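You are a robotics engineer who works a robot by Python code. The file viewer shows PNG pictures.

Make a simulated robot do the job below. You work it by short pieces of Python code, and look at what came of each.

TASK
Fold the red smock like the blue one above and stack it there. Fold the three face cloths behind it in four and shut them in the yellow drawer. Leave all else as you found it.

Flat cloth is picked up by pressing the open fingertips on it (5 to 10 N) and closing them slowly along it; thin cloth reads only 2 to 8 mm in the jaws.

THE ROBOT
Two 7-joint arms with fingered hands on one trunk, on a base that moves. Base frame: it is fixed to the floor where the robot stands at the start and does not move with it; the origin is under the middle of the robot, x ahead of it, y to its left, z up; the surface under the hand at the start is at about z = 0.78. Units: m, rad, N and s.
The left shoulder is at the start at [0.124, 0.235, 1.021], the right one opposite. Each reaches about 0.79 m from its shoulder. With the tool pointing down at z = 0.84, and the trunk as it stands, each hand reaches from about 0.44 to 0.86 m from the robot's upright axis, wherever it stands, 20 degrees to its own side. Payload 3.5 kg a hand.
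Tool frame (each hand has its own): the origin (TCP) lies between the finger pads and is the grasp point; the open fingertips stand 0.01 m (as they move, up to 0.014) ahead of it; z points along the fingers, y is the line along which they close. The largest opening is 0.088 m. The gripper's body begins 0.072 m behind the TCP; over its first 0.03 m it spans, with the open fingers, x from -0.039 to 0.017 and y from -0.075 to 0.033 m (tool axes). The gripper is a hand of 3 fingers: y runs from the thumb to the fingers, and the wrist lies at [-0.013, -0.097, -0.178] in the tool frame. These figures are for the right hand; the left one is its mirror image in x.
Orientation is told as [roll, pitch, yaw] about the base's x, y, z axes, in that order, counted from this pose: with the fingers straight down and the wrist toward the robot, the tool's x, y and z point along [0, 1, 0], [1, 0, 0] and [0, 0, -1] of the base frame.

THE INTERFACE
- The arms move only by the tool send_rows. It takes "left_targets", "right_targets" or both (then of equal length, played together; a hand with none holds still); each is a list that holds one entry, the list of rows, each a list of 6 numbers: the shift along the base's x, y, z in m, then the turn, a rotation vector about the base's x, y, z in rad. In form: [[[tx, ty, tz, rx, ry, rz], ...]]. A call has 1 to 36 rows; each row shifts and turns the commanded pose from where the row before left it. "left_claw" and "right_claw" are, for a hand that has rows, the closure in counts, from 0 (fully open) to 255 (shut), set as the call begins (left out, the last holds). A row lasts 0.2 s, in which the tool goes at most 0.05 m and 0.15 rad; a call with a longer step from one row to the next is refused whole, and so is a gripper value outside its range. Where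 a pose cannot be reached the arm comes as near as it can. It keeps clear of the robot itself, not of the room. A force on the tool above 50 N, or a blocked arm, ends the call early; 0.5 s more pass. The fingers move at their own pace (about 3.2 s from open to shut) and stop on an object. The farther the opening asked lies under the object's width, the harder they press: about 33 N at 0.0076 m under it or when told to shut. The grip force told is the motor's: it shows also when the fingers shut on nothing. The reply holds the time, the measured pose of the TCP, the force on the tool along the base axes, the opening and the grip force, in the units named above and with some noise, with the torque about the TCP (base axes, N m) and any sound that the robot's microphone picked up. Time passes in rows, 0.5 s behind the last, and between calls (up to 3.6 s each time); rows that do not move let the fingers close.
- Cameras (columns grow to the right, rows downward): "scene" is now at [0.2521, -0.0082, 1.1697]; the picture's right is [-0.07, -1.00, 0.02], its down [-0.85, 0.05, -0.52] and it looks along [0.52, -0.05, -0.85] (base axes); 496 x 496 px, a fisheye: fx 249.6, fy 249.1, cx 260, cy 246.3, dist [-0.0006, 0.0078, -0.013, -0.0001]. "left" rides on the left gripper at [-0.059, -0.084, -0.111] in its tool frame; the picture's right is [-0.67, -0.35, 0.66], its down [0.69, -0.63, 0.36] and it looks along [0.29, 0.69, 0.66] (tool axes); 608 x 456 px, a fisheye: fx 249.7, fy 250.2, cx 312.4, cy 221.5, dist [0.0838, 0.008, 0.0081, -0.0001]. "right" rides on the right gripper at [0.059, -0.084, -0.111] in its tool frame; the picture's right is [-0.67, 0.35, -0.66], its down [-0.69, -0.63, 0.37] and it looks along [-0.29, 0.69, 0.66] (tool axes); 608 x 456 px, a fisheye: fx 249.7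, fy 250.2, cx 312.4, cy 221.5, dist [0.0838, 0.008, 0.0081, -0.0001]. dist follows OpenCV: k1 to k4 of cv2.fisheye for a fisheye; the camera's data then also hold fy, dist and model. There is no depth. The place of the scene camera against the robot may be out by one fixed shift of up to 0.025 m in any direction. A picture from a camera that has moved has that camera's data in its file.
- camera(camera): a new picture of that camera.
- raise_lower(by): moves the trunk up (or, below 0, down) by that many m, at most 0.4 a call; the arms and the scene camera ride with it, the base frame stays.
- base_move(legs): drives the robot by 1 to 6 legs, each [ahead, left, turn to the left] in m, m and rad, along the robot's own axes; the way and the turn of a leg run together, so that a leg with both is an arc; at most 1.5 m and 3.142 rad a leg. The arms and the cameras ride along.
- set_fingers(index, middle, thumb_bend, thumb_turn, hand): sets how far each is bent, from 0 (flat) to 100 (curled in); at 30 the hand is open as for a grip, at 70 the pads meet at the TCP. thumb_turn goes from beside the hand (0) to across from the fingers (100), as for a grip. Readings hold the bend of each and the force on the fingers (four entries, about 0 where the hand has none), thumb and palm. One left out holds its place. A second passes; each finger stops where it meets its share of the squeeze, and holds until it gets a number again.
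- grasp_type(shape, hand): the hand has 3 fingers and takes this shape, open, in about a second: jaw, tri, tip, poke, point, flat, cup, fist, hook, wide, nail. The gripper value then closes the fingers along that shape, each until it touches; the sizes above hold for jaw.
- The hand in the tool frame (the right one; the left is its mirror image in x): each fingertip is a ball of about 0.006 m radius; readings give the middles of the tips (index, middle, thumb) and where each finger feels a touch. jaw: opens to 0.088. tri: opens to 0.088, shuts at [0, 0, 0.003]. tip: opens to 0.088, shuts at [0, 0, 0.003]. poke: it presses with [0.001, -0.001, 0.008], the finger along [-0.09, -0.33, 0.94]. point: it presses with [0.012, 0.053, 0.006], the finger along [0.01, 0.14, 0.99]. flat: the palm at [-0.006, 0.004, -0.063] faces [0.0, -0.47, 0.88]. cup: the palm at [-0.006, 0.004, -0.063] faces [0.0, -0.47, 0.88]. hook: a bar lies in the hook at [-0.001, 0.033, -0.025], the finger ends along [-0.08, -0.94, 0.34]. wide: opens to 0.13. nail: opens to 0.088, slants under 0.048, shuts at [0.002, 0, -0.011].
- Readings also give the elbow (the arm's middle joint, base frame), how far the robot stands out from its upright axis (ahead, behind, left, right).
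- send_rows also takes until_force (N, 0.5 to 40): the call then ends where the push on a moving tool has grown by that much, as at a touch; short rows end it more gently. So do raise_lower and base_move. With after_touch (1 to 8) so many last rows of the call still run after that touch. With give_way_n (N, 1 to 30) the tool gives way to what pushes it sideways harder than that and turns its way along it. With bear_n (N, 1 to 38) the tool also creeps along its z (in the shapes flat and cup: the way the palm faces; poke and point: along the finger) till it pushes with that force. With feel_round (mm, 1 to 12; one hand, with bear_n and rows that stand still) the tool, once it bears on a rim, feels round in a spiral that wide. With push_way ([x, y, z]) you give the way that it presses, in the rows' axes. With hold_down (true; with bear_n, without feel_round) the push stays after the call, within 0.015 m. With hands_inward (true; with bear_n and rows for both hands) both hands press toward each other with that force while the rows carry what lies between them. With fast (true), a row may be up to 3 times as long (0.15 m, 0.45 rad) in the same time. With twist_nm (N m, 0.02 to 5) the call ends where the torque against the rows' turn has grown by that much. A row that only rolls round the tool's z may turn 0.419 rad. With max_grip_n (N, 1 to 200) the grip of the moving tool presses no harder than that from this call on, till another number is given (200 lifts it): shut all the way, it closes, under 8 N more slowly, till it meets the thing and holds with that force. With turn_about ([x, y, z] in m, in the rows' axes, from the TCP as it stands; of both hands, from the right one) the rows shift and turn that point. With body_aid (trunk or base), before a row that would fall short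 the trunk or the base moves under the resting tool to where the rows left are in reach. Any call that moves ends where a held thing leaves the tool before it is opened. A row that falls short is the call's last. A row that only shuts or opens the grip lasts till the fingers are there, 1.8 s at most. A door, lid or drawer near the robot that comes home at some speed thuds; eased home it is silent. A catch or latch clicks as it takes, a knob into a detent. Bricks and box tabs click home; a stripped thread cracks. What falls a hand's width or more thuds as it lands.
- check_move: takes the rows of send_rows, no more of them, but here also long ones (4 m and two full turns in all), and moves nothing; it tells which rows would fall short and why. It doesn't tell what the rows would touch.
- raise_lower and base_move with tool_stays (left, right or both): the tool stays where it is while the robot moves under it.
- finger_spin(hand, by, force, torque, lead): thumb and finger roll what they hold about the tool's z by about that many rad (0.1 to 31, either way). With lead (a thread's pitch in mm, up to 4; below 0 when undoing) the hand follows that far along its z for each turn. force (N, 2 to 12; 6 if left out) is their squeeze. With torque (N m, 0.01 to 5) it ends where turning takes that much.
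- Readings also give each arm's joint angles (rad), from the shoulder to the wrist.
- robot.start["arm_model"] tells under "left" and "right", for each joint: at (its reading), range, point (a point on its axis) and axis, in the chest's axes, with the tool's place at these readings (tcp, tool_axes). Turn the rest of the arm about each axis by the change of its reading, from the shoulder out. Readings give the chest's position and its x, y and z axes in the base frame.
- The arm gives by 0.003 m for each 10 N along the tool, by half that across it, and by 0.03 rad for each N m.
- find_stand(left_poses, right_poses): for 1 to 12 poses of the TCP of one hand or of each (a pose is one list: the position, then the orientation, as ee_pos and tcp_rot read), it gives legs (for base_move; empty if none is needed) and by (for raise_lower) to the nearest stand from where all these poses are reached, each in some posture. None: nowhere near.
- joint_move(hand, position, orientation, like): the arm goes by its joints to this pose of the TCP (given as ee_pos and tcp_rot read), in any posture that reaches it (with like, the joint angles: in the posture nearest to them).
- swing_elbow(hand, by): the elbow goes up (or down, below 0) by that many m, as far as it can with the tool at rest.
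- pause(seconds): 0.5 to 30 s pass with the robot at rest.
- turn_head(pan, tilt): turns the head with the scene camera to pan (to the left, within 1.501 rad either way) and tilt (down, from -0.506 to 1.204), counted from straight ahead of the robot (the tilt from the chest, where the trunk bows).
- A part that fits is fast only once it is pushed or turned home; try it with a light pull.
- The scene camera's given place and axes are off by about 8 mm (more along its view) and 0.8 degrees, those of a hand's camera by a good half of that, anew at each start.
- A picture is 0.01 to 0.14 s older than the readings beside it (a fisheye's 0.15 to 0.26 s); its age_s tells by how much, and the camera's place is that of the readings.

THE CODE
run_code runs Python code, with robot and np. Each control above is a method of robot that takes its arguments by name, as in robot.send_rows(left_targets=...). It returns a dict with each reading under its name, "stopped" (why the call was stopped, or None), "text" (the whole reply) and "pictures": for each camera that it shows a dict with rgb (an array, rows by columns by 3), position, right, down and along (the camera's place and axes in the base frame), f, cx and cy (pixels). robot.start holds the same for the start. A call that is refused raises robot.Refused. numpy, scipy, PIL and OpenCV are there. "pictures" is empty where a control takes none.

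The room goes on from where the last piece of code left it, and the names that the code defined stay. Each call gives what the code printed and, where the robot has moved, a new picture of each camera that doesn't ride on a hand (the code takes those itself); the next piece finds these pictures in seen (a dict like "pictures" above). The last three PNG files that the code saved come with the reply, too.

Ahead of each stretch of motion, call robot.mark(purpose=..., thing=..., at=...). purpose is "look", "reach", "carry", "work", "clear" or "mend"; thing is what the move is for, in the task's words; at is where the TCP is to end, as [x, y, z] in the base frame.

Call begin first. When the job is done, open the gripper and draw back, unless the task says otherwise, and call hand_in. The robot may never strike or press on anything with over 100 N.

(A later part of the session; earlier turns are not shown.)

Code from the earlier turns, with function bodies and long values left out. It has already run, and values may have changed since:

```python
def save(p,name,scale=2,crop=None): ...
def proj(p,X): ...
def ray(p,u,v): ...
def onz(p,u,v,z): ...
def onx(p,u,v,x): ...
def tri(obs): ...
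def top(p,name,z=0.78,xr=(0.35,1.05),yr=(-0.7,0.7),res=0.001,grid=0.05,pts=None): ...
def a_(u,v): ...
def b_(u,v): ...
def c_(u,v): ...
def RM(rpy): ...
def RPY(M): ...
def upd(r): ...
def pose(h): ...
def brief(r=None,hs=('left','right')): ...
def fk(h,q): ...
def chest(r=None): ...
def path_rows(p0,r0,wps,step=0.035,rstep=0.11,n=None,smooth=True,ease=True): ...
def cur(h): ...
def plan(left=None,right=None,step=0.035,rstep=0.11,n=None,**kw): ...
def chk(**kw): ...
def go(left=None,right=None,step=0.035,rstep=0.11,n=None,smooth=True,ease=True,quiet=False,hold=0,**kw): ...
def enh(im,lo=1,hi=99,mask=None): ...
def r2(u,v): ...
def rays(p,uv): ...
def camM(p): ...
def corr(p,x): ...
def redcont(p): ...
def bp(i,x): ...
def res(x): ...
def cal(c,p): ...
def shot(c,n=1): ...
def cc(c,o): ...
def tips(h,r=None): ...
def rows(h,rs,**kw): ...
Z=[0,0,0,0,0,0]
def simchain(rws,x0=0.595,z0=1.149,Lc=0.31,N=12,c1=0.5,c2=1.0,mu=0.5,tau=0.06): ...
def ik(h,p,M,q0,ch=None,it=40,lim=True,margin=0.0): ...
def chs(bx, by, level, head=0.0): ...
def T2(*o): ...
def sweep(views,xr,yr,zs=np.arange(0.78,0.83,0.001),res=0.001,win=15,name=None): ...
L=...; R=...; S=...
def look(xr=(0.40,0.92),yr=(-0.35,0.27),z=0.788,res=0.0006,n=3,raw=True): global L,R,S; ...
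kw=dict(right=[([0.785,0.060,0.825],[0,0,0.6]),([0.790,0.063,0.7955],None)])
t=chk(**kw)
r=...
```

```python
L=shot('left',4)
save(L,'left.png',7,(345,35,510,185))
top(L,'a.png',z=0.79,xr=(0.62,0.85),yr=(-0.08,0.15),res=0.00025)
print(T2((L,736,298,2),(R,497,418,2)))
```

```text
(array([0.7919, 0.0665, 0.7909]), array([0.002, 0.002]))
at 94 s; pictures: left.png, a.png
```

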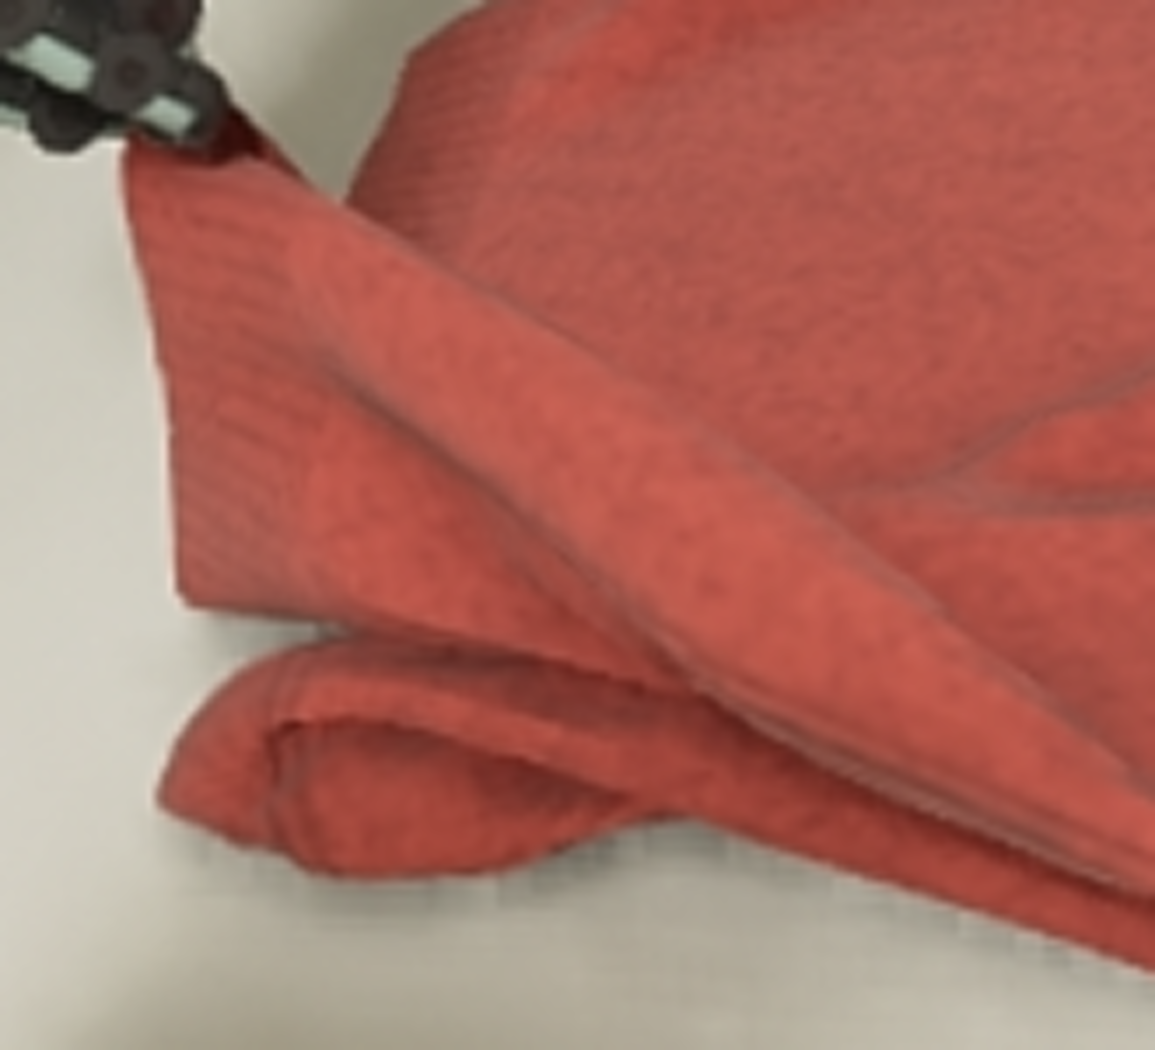

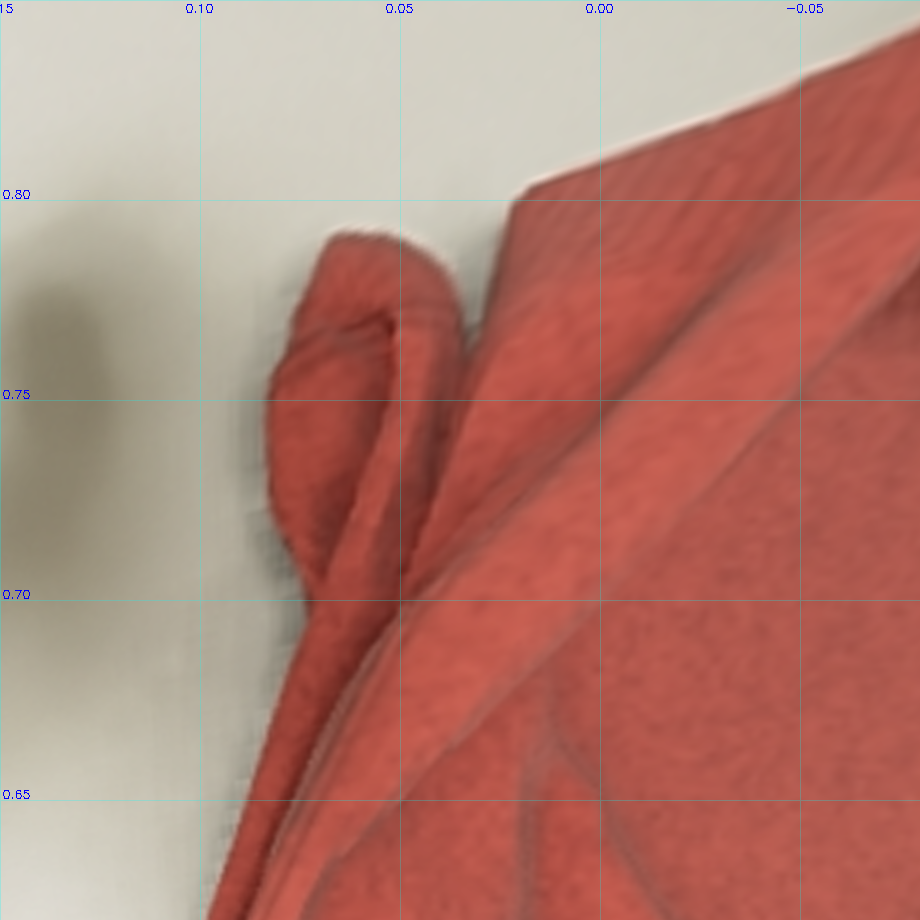

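```python
robot.mark(purpose="reach",thing="red smock's left cuff",at=[0.772,0.062,0.792])
kw=dict(left=[([0.765,0.10,0.83],[0,0,-0.65]),([0.772,0.064,0.812],None),([0.772,0.062,0.7935],None)],right=[([0.765,-0.045,0.86],[0,0,0.7])])
t=chk(**kw)
if 'every row is in reach' in t:
    go(**kw,step=0.025)
    r=rows('left',[Z]*7,left_claw=255,bear_n=5)
    robot.mark(purpose="work",thing="red smock: draw the left sleeve out",at=[0.745,0.22,0.83])
    go(left=[([0.772,0.10,0.815],None),([0.745,0.22,0.83],[0,0,-0.3])],step=0.025)
    look(yr=(-0.35,0.4))
```

```text
every row is in reach
left fingertips at the last pose, as now bent (base frame): [[0.789, 0.044, 0.791], [0.797, 0.055, 0.791], [0.753, 0.078, 0.792]]
right fingertips at the last pose, as now bent (base frame): [[0.759, -0.044, 0.859], [0.771, -0.051, 0.856], [0.765, -0.047, 0.857]]
t 96.7 stopped None base [0.1285, -0.0112, -0.001] trunk [-0.127, 0.327]
  left [0.7721, 0.0621, 0.7932] [-0.002, -0.002, -0.648] F [-0.4, 2.0, -1.4] w 0.036 g 0.0 ff [0.0, 0.0, 0.0, 0.1, 0.0, 0.0] elb [0.505, 0.341, 0.938] q [1.293, 0.723, -0.836, 1.506, 1.37, -1.312, 0.668]
  right [0.7645, -0.0453, 0.8599] [0.0, 0.004, 0.698] F [2.8, 0.9, 1.2] w 0.0 g 33.3 ff [0.0, 0.0, 0.1, 0.1, 0.0, 0.0] elb [0.519, -0.328, 0.954] q [1.396, 0.613, -0.726, 1.492, 1.464, -1.548, 0.724]
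  > left joints allow a turn about the tool's z of: [1.396, -1.571]
  > right joints allow a turn about the tool's z of: [1.745, -1.222]
t 100.1 stopped None base [0.1285, -0.0112, -0.001] trunk [-0.127, 0.327]
  left [0.7725, 0.0627, 0.7918] [-0.002, -0.004, -0.649] F [-1.1, -0.9, 4.8] w 0.0 g 33.0 ff [0.1, 0.0, 0.0, 0.0, 0.0, 0.1] elb [0.504, 0.34, 0.936] q [1.29, 0.719, -0.834, 1.499, 1.368, -1.306, 0.66]
  > left_mean force: [-1.13, -0.75, 4.79]
  > right_mean force: [1.4, 0.22, 0.31]
  > left joints allow a turn about the tool's z of: [1.222, -1.571]
t 102.4 stopped None base [0.1285, -0.0112, -0.001] trunk [-0.127, 0.327]
  left [0.7448, 0.2202, 0.8273] [0.002, 0.007, -0.305] F [-0.2, 0.4, -0.7] w 0.0 g 33.2 ff [0.1, 0.1, 0.0, 0.0, 0.0, 0.0] elb [0.438, 0.448, 0.974] q [1.131, 1.138, -0.716, 1.789, 1.431, -1.37, 0.949]
  > left joints allow a turn about the tool's z of: [2.094, -1.396]
at 103 s; pictures: scene, a.png, left.png, right.png
```

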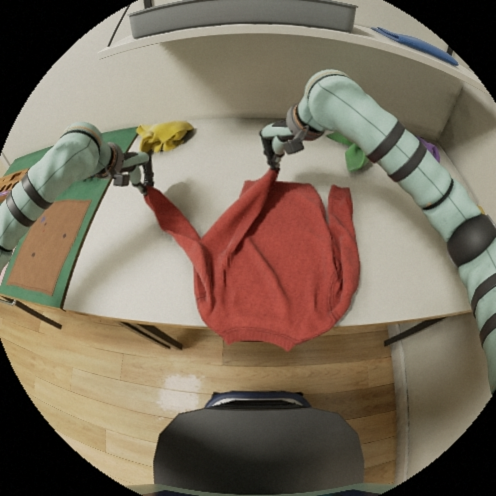

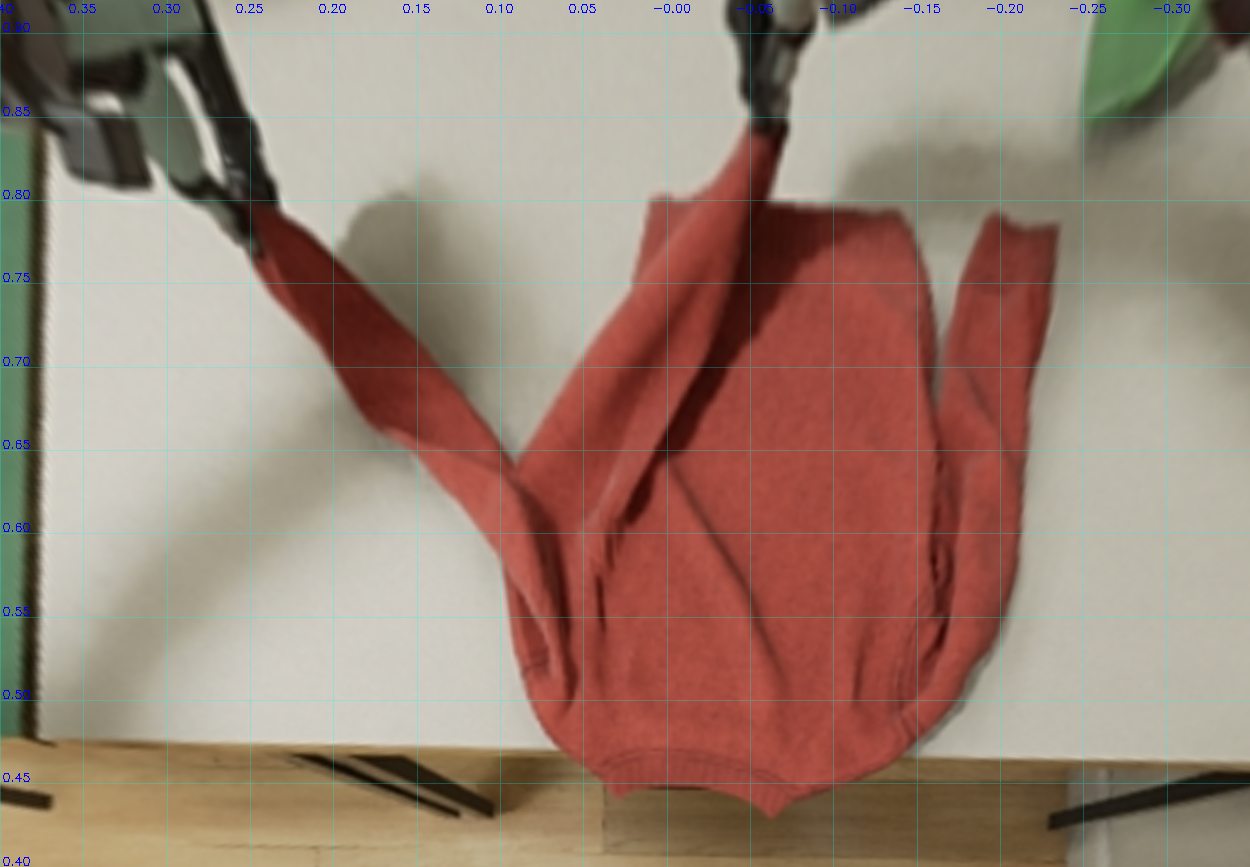

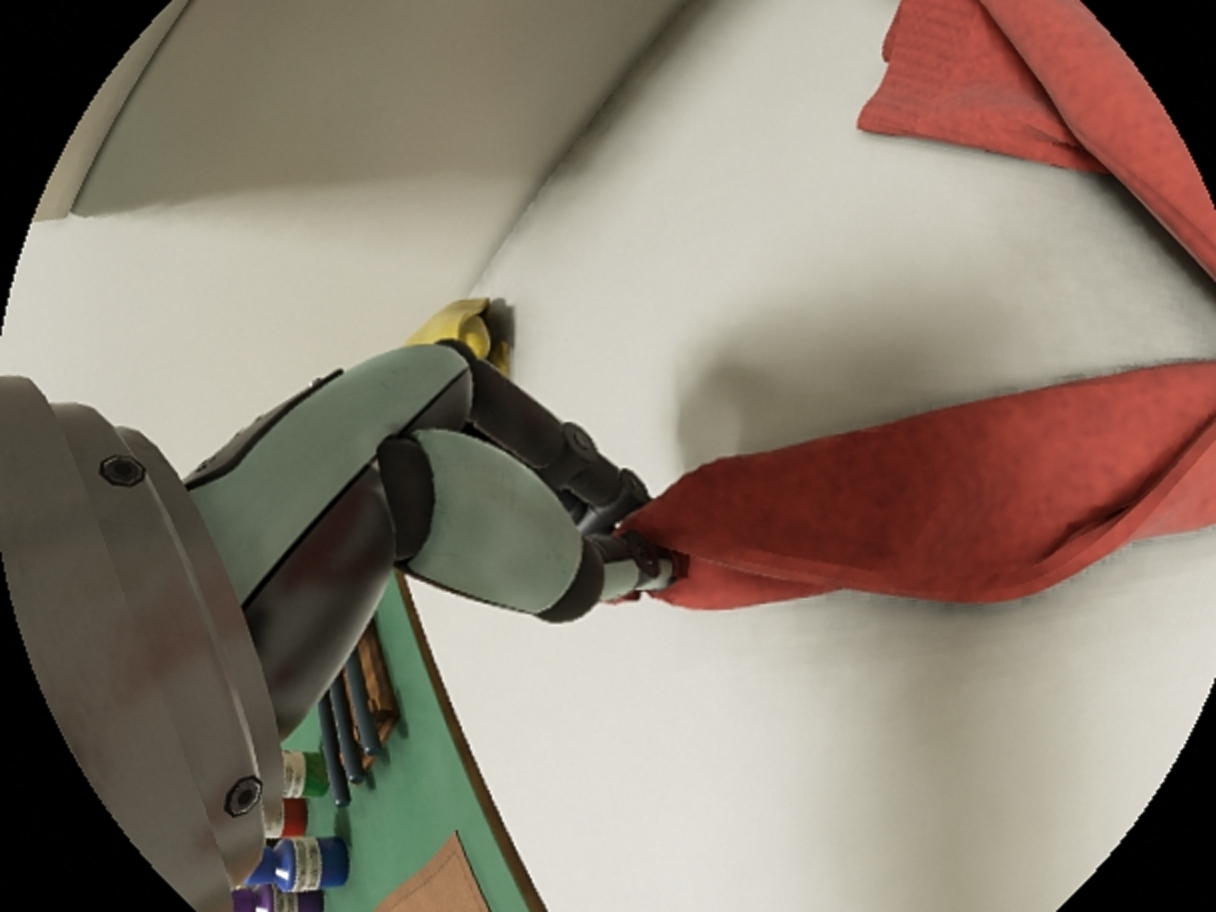

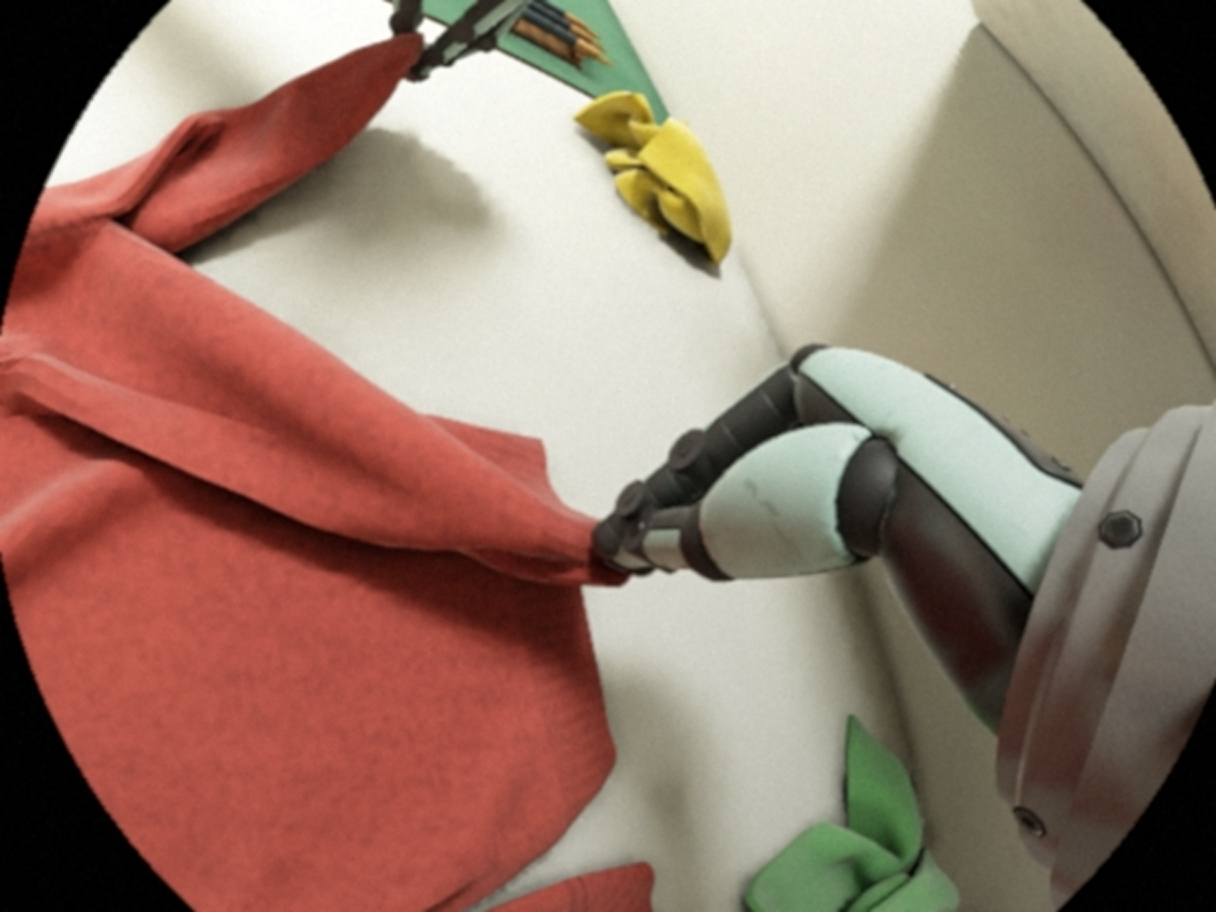

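```python
robot.mark(purpose="work",thing="red smock: lay the hem corner flat",at=[0.797,0.082,0.797])
go(right=[([0.785,0.02,0.86],[0,0,0.6]),([0.797,0.082,0.797],None)],left=[([0.715,0.27,0.83],[0,0,-0.1])],step=0.025)
r=rows('right',[Z]*2,right_claw=160)
robot.mark(purpose="reach",thing="red smock's right cuff",at=[0.77,-0.212,0.792])
go(right=[([0.795,0.078,0.83],None),([0.77,-0.10,0.87],[0,0,0.9]),([0.77,-0.212,0.83],[0,0,1.2])],step=0.035,right_claw=105)
look(yr=(-0.35,0.4))
```

```text
t 106.0 stopped None base [0.1285, -0.0112, -0.001] trunk [-0.127, 0.327]
  left [0.7152, 0.2689, 0.8299] [0.003, -0.002, -0.101] F [0.4, -1.0, -1.4] w 0.0 g 33.6 ff [0.0, 0.0, 0.1, 0.0, 0.1, 0.0] elb [0.4009, 0.48, 0.992] q [1.03, 1.299, -0.677, 1.937, 1.382, -1.389, 1.196]
  right [0.7965, 0.0825, 0.7971] [0.0, 0.002, 0.604] F [1.5, 0.1, 1.1] w 0.0 g 32.4 ff [0.1, 0.0, 0.1, 0.1, 0.0, 0.1] elb [0.527, -0.196, 0.954] q [1.534, 0.202, -0.848, 0.956, 1.175, -1.293, 0.712]
  > left joints allow a turn about the tool's z of: [2.094, -1.222]
  > right joints allow a turn about the tool's z of: [1.047, -0.698]
t 107.5 stopped None base [0.1285, -0.0112, -0.001] trunk [-0.127, 0.327]
  right [0.7966, 0.0825, 0.7971] [0.0, 0.002, 0.604] F [2.3, 0.4, 0.3] w 0.0338 g 0.0 ff [0.0, 0.1, 0.1, 0.0, 0.0, 0.0] elb [0.527, -0.196, 0.954] q [1.534, 0.202, -0.848, 0.956, 1.176, -1.293, 0.712]
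  > left_mean force: [0.43, -0.98, -1.4]
  > right_mean force: [2.01, 0.27, 0.53]
  > right joints allow a turn about the tool's z of: [1.047, -0.698]
t 110.7 stopped None base [0.1285, -0.0112, -0.001] trunk [-0.127, 0.327]
  right [0.7698, -0.2123, 0.8304] [0.003, -0.005, 1.201] F [3.2, 1.3, 0.9] w 0.0504 g 0.0 ff [0.0, 0.0, 0.1, 0.0, 0.0, 0.1] elb [0.48, -0.402, 0.941] q [1.21, 0.824, -0.483, 1.267, 1.995, -1.662, -0.239]
  > right joints allow a turn about the tool's z of: [2.269, -0.873]
at 111 s; pictures: scene, a.png, left.png, right.png
```

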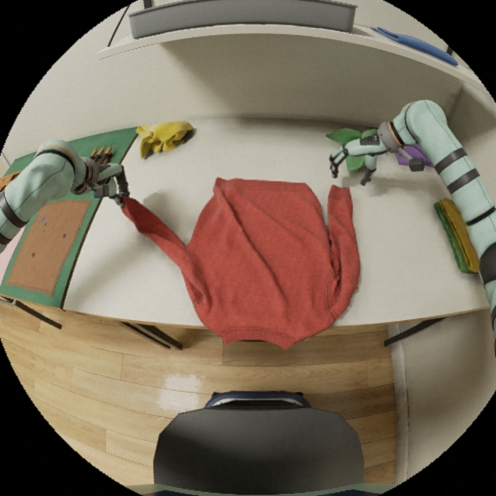

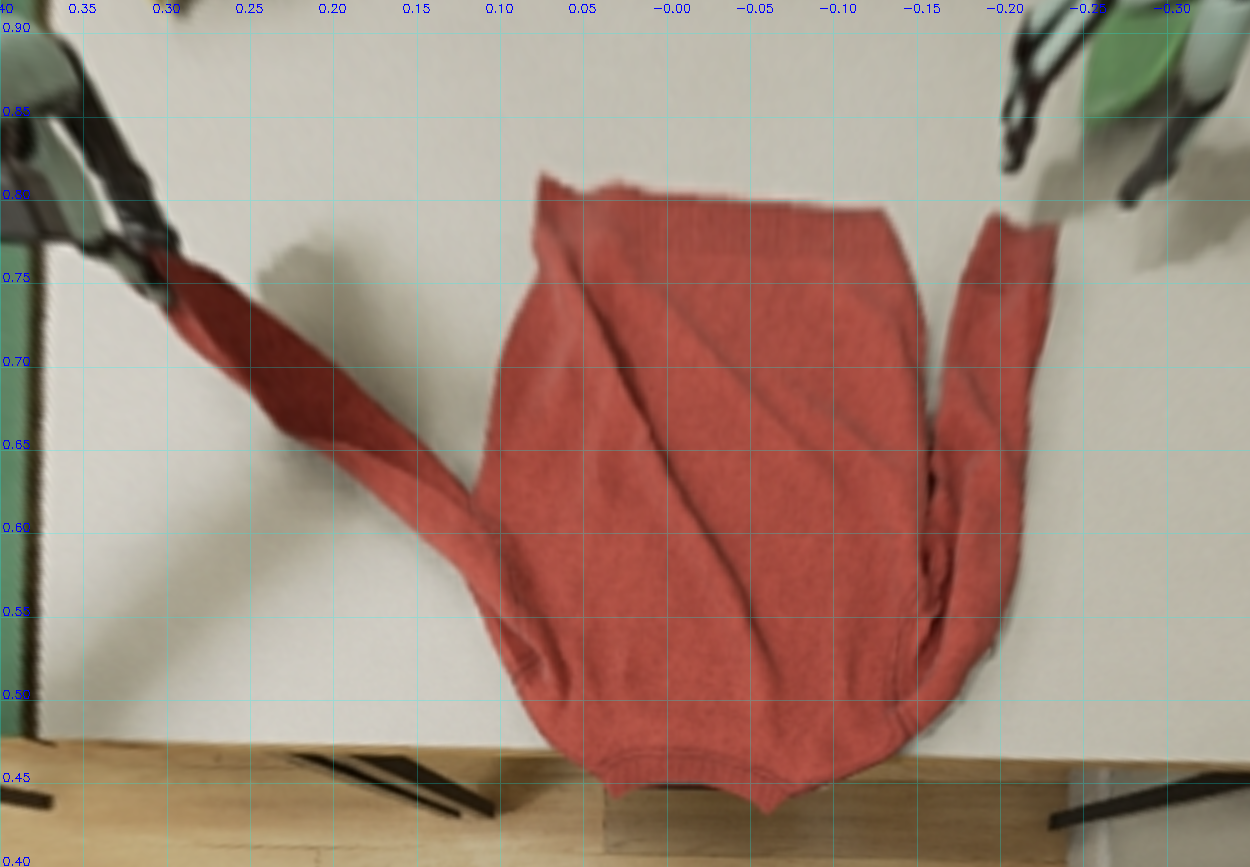

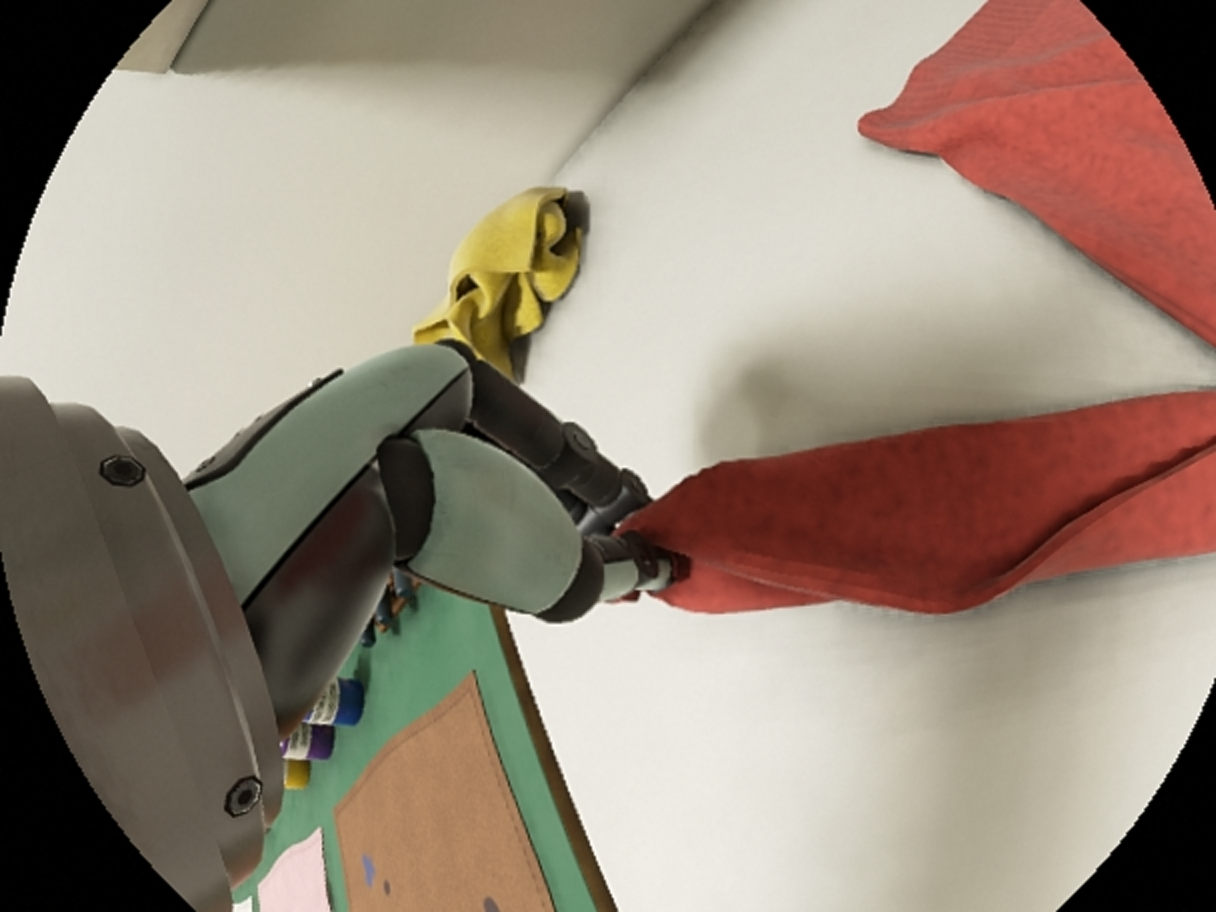

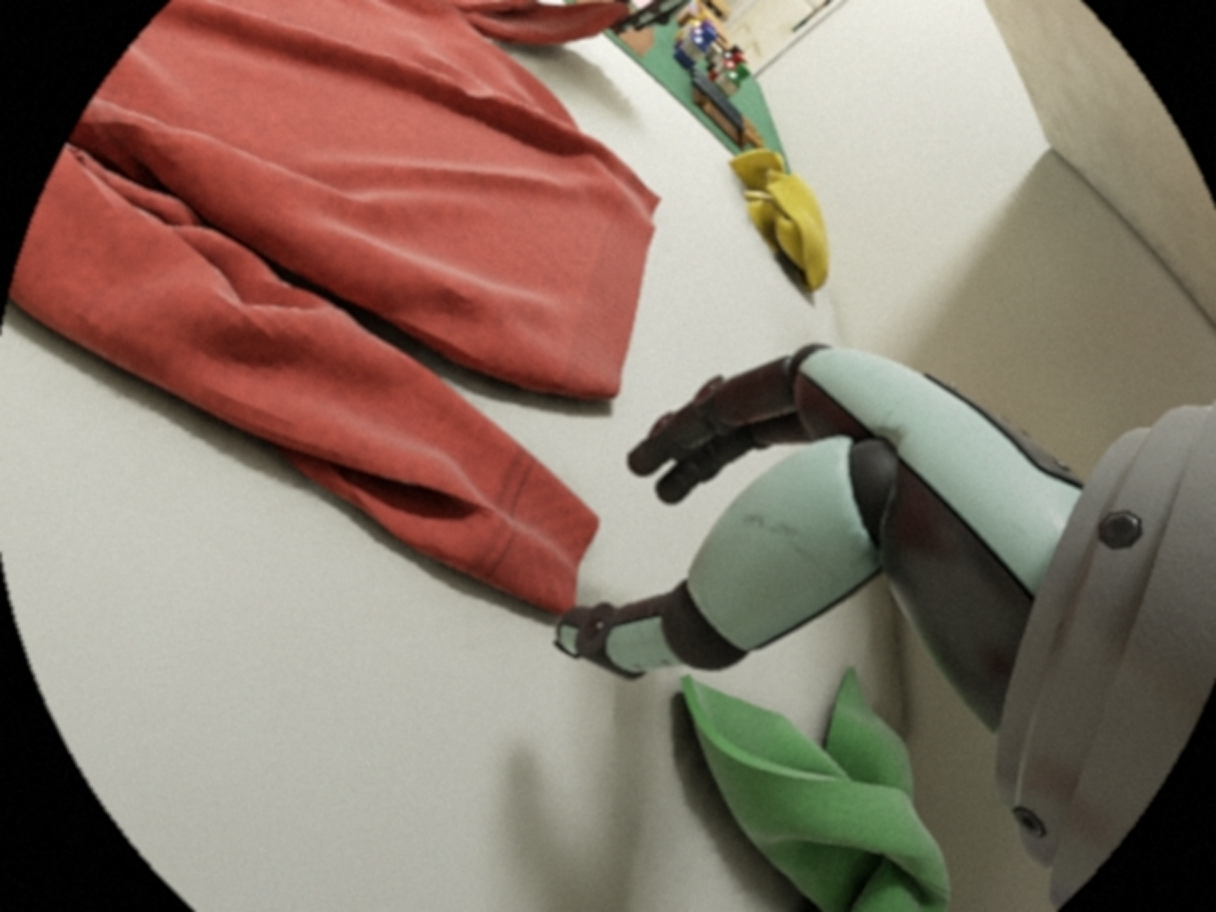

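```python
go(right=[([0.768,-0.210,0.7935],None)],step=0.02,quiet=True)
r=rows('right',[Z]*8,right_claw=255,bear_n=5)
robot.mark(purpose="work",thing="red smock: spread it by the cuffs",at=[0.665,-0.385,0.85])
kw=dict(left=[([0.70,0.29,0.85],[0,0,-0.1]),([0.665,0.325,0.85],[0,0,0])],right=[([0.76,-0.25,0.84],[0,0,1.0]),([0.71,-0.34,0.86],[0,0,0.6]),([0.665,-0.385,0.85],[0,0,0.3])])
t=chk(**kw)
if 'every row is in reach' in t:
    go(**kw,step=0.025)
    look(yr=(-0.5,0.42),res=0.0007)
```

```text
t 117.0 stopped None base [0.1285, -0.0112, -0.001] trunk [-0.127, 0.327]
  right [0.7684, -0.2096, 0.7911] [0.002, -0.005, 1.201] F [1.2, -0.3, 4.7] w 0.0 g 33.2 ff [0.0, 0.1, 0.0, 0.0, 0.0, 0.1] elb [0.474, -0.397, 0.92] q [1.148, 0.784, -0.483, 1.248, 1.927, -1.593, -0.312]
  > left_mean force: [0.65, -0.44, -1.23]
  > right_mean force: [1.76, -0.27, 4.43]
  > right joints allow a turn about the tool's z of: [2.443, -0.873]
every row is in reach
left fingertips at the last pose, as now bent (base frame): [[0.668, 0.321, 0.846], [0.665, 0.335, 0.847], [0.655, 0.327, 0.847]]
right fingertips at the last pose, as now bent (base frame): [[0.664, -0.38, 0.844], [0.67, -0.394, 0.844], [0.654, -0.389, 0.844]]
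t 120.5 stopped None base [0.1285, -0.0112, -0.001] trunk [-0.127, 0.327]
  left [0.6653, 0.3253, 0.8496] [0.0, 0.002, 0.003] F [0.1, 0.2, -0.7] w 0.0 g 32.2 ff [0.0, 0.1, 0.0, 0.0, 0.0, 0.0] elb [0.338, 0.513, 1.046] q [0.857, 1.587, -0.578, 2.089, 1.445, -1.257, 1.255]
  right [0.6652, -0.3854, 0.848] [0.002, 0.003, 0.3] F [1.5, 0.9, 1.6] w 0.0 g 32.8 ff [0.0, 0.0, 0.0, 0.0, 0.0, 0.0] elb [0.311, -0.539, 0.997] q [0.546, 1.449, -0.159, 1.906, 1.688, -1.246, 0.579]
  > left joints allow a turn about the tool's z of: [2.094, -1.222]
  > right joints allow a turn about the tool's z of: [1.571, -1.571]
at 121 s; pictures: scene, a.png, left.png, right.png
```

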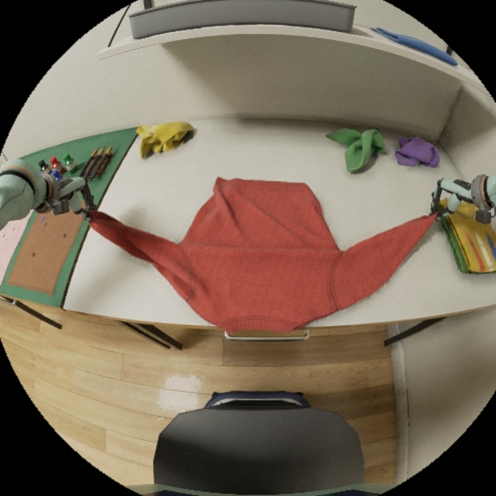

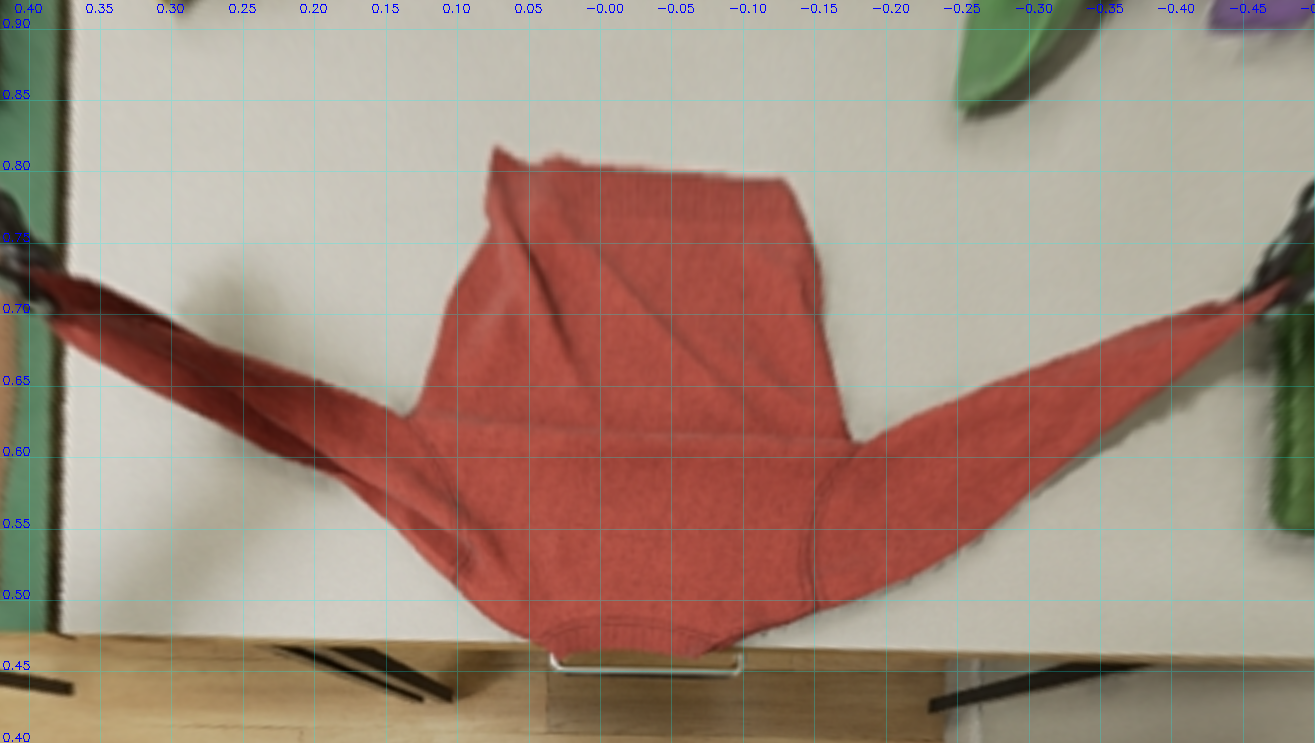

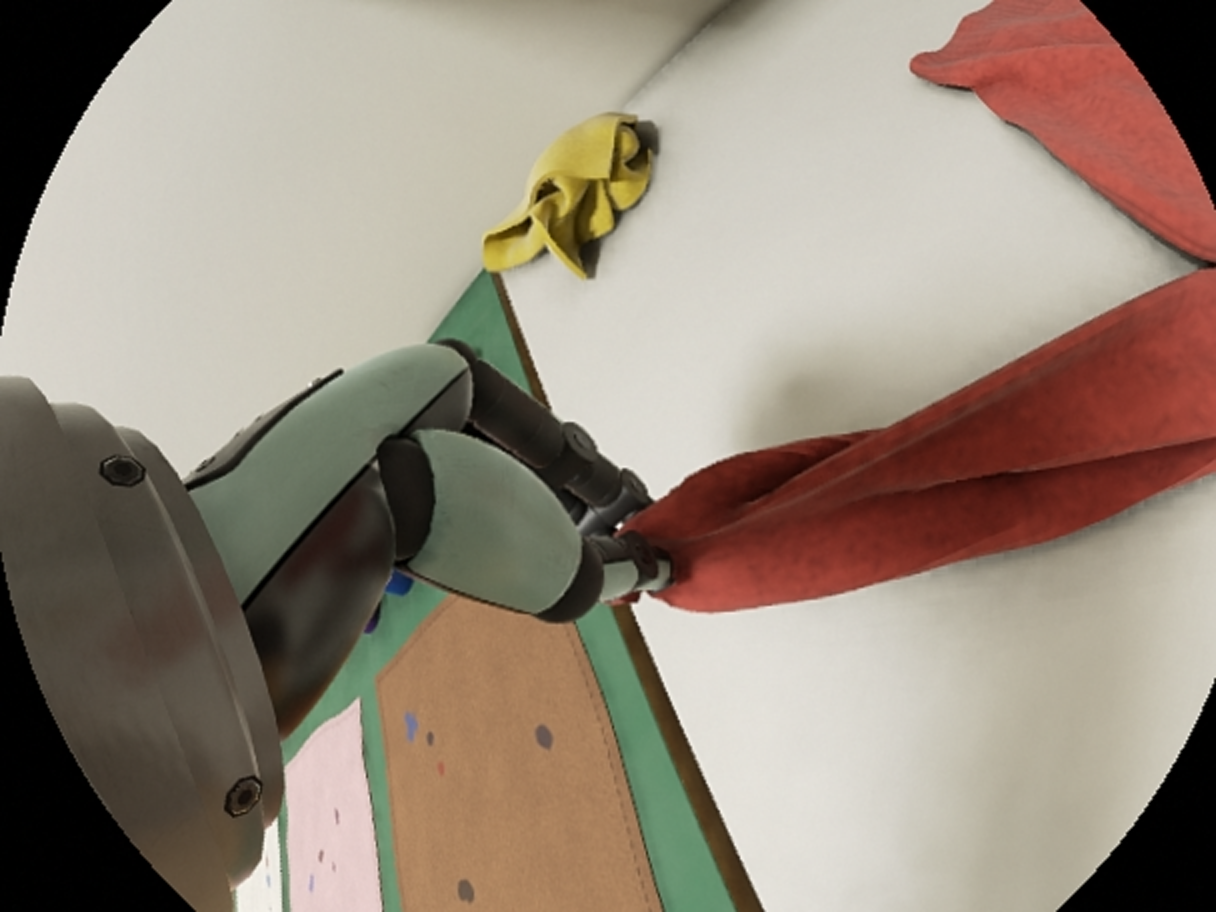

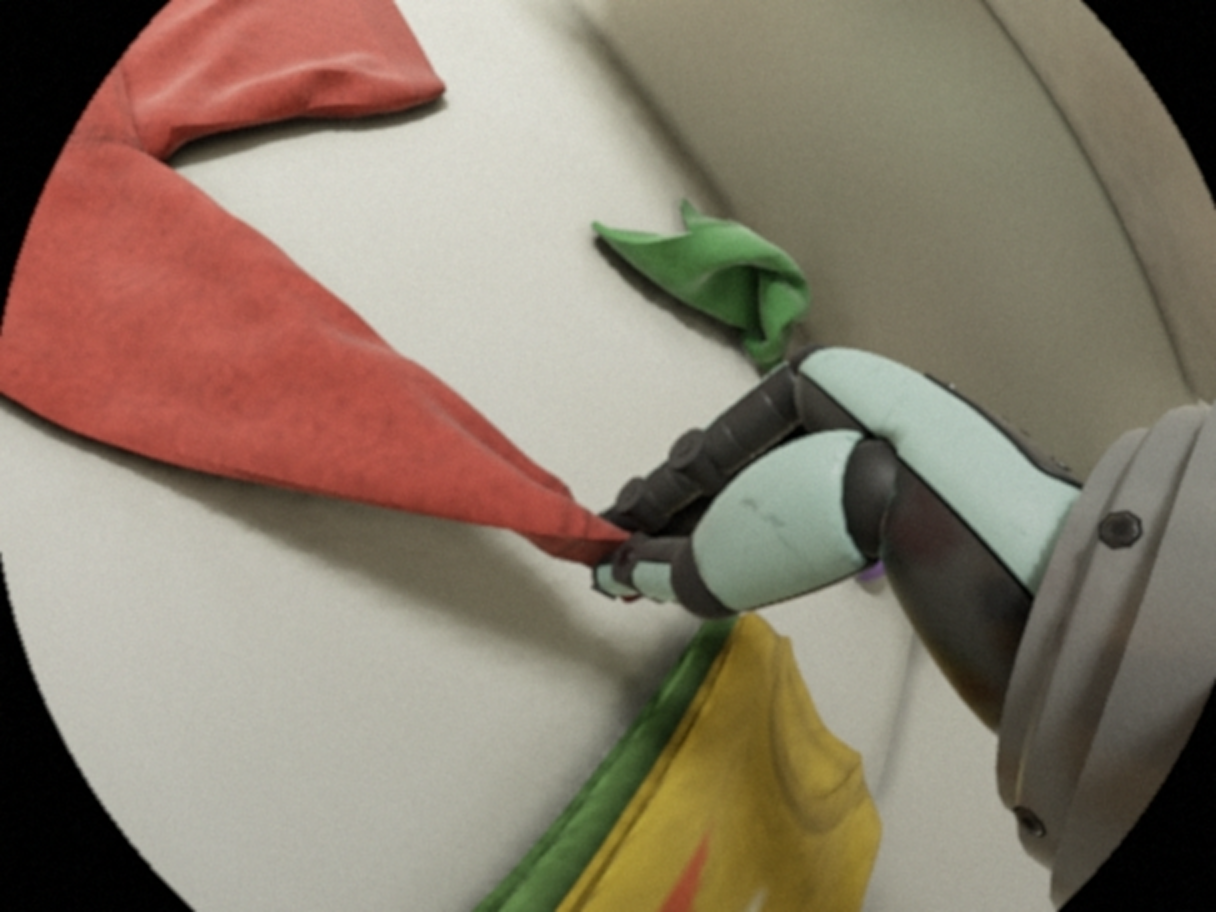

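```python
robot.mark(purpose="work",thing="red smock: untwist the left sleeve",at=[0.675,0.315,0.91])
kw=dict(left=[([0.67,0.32,0.885],[0,-0.6,0]),([0.675,0.315,0.91],[0,-1.35,0])])
t=chk(**kw)
if 'every row is in reach' in t:
    go(**kw,rstep=0.13)
    look(yr=(-0.5,0.42),res=0.0007)
```

```text
every row is in reach
left fingertips at the last pose, as now bent (base frame): [[0.679, 0.31, 0.912], [0.678, 0.325, 0.91], [0.675, 0.317, 0.9]]
t 124.1 stopped None base [0.1285, -0.0112, -0.001] trunk [-0.127, 0.327]
  left [0.6741, 0.3154, 0.9098] [0.005, -1.349, -0.009] F [0.0, -0.5, -5.1] w 0.0 g 33.1 ff [0.0, 0.0, 0.0, 0.1, 0.1, 0.0] elb [0.245, 0.496, 0.887] q [0.141, 1.117, -0.264, 2.183, -1.007, -0.972, 2.339]
  > left joints allow a turn about the tool's z of: [4.014, -2.094]
at 125 s; pictures: scene, a.png, left.png, right.png
```

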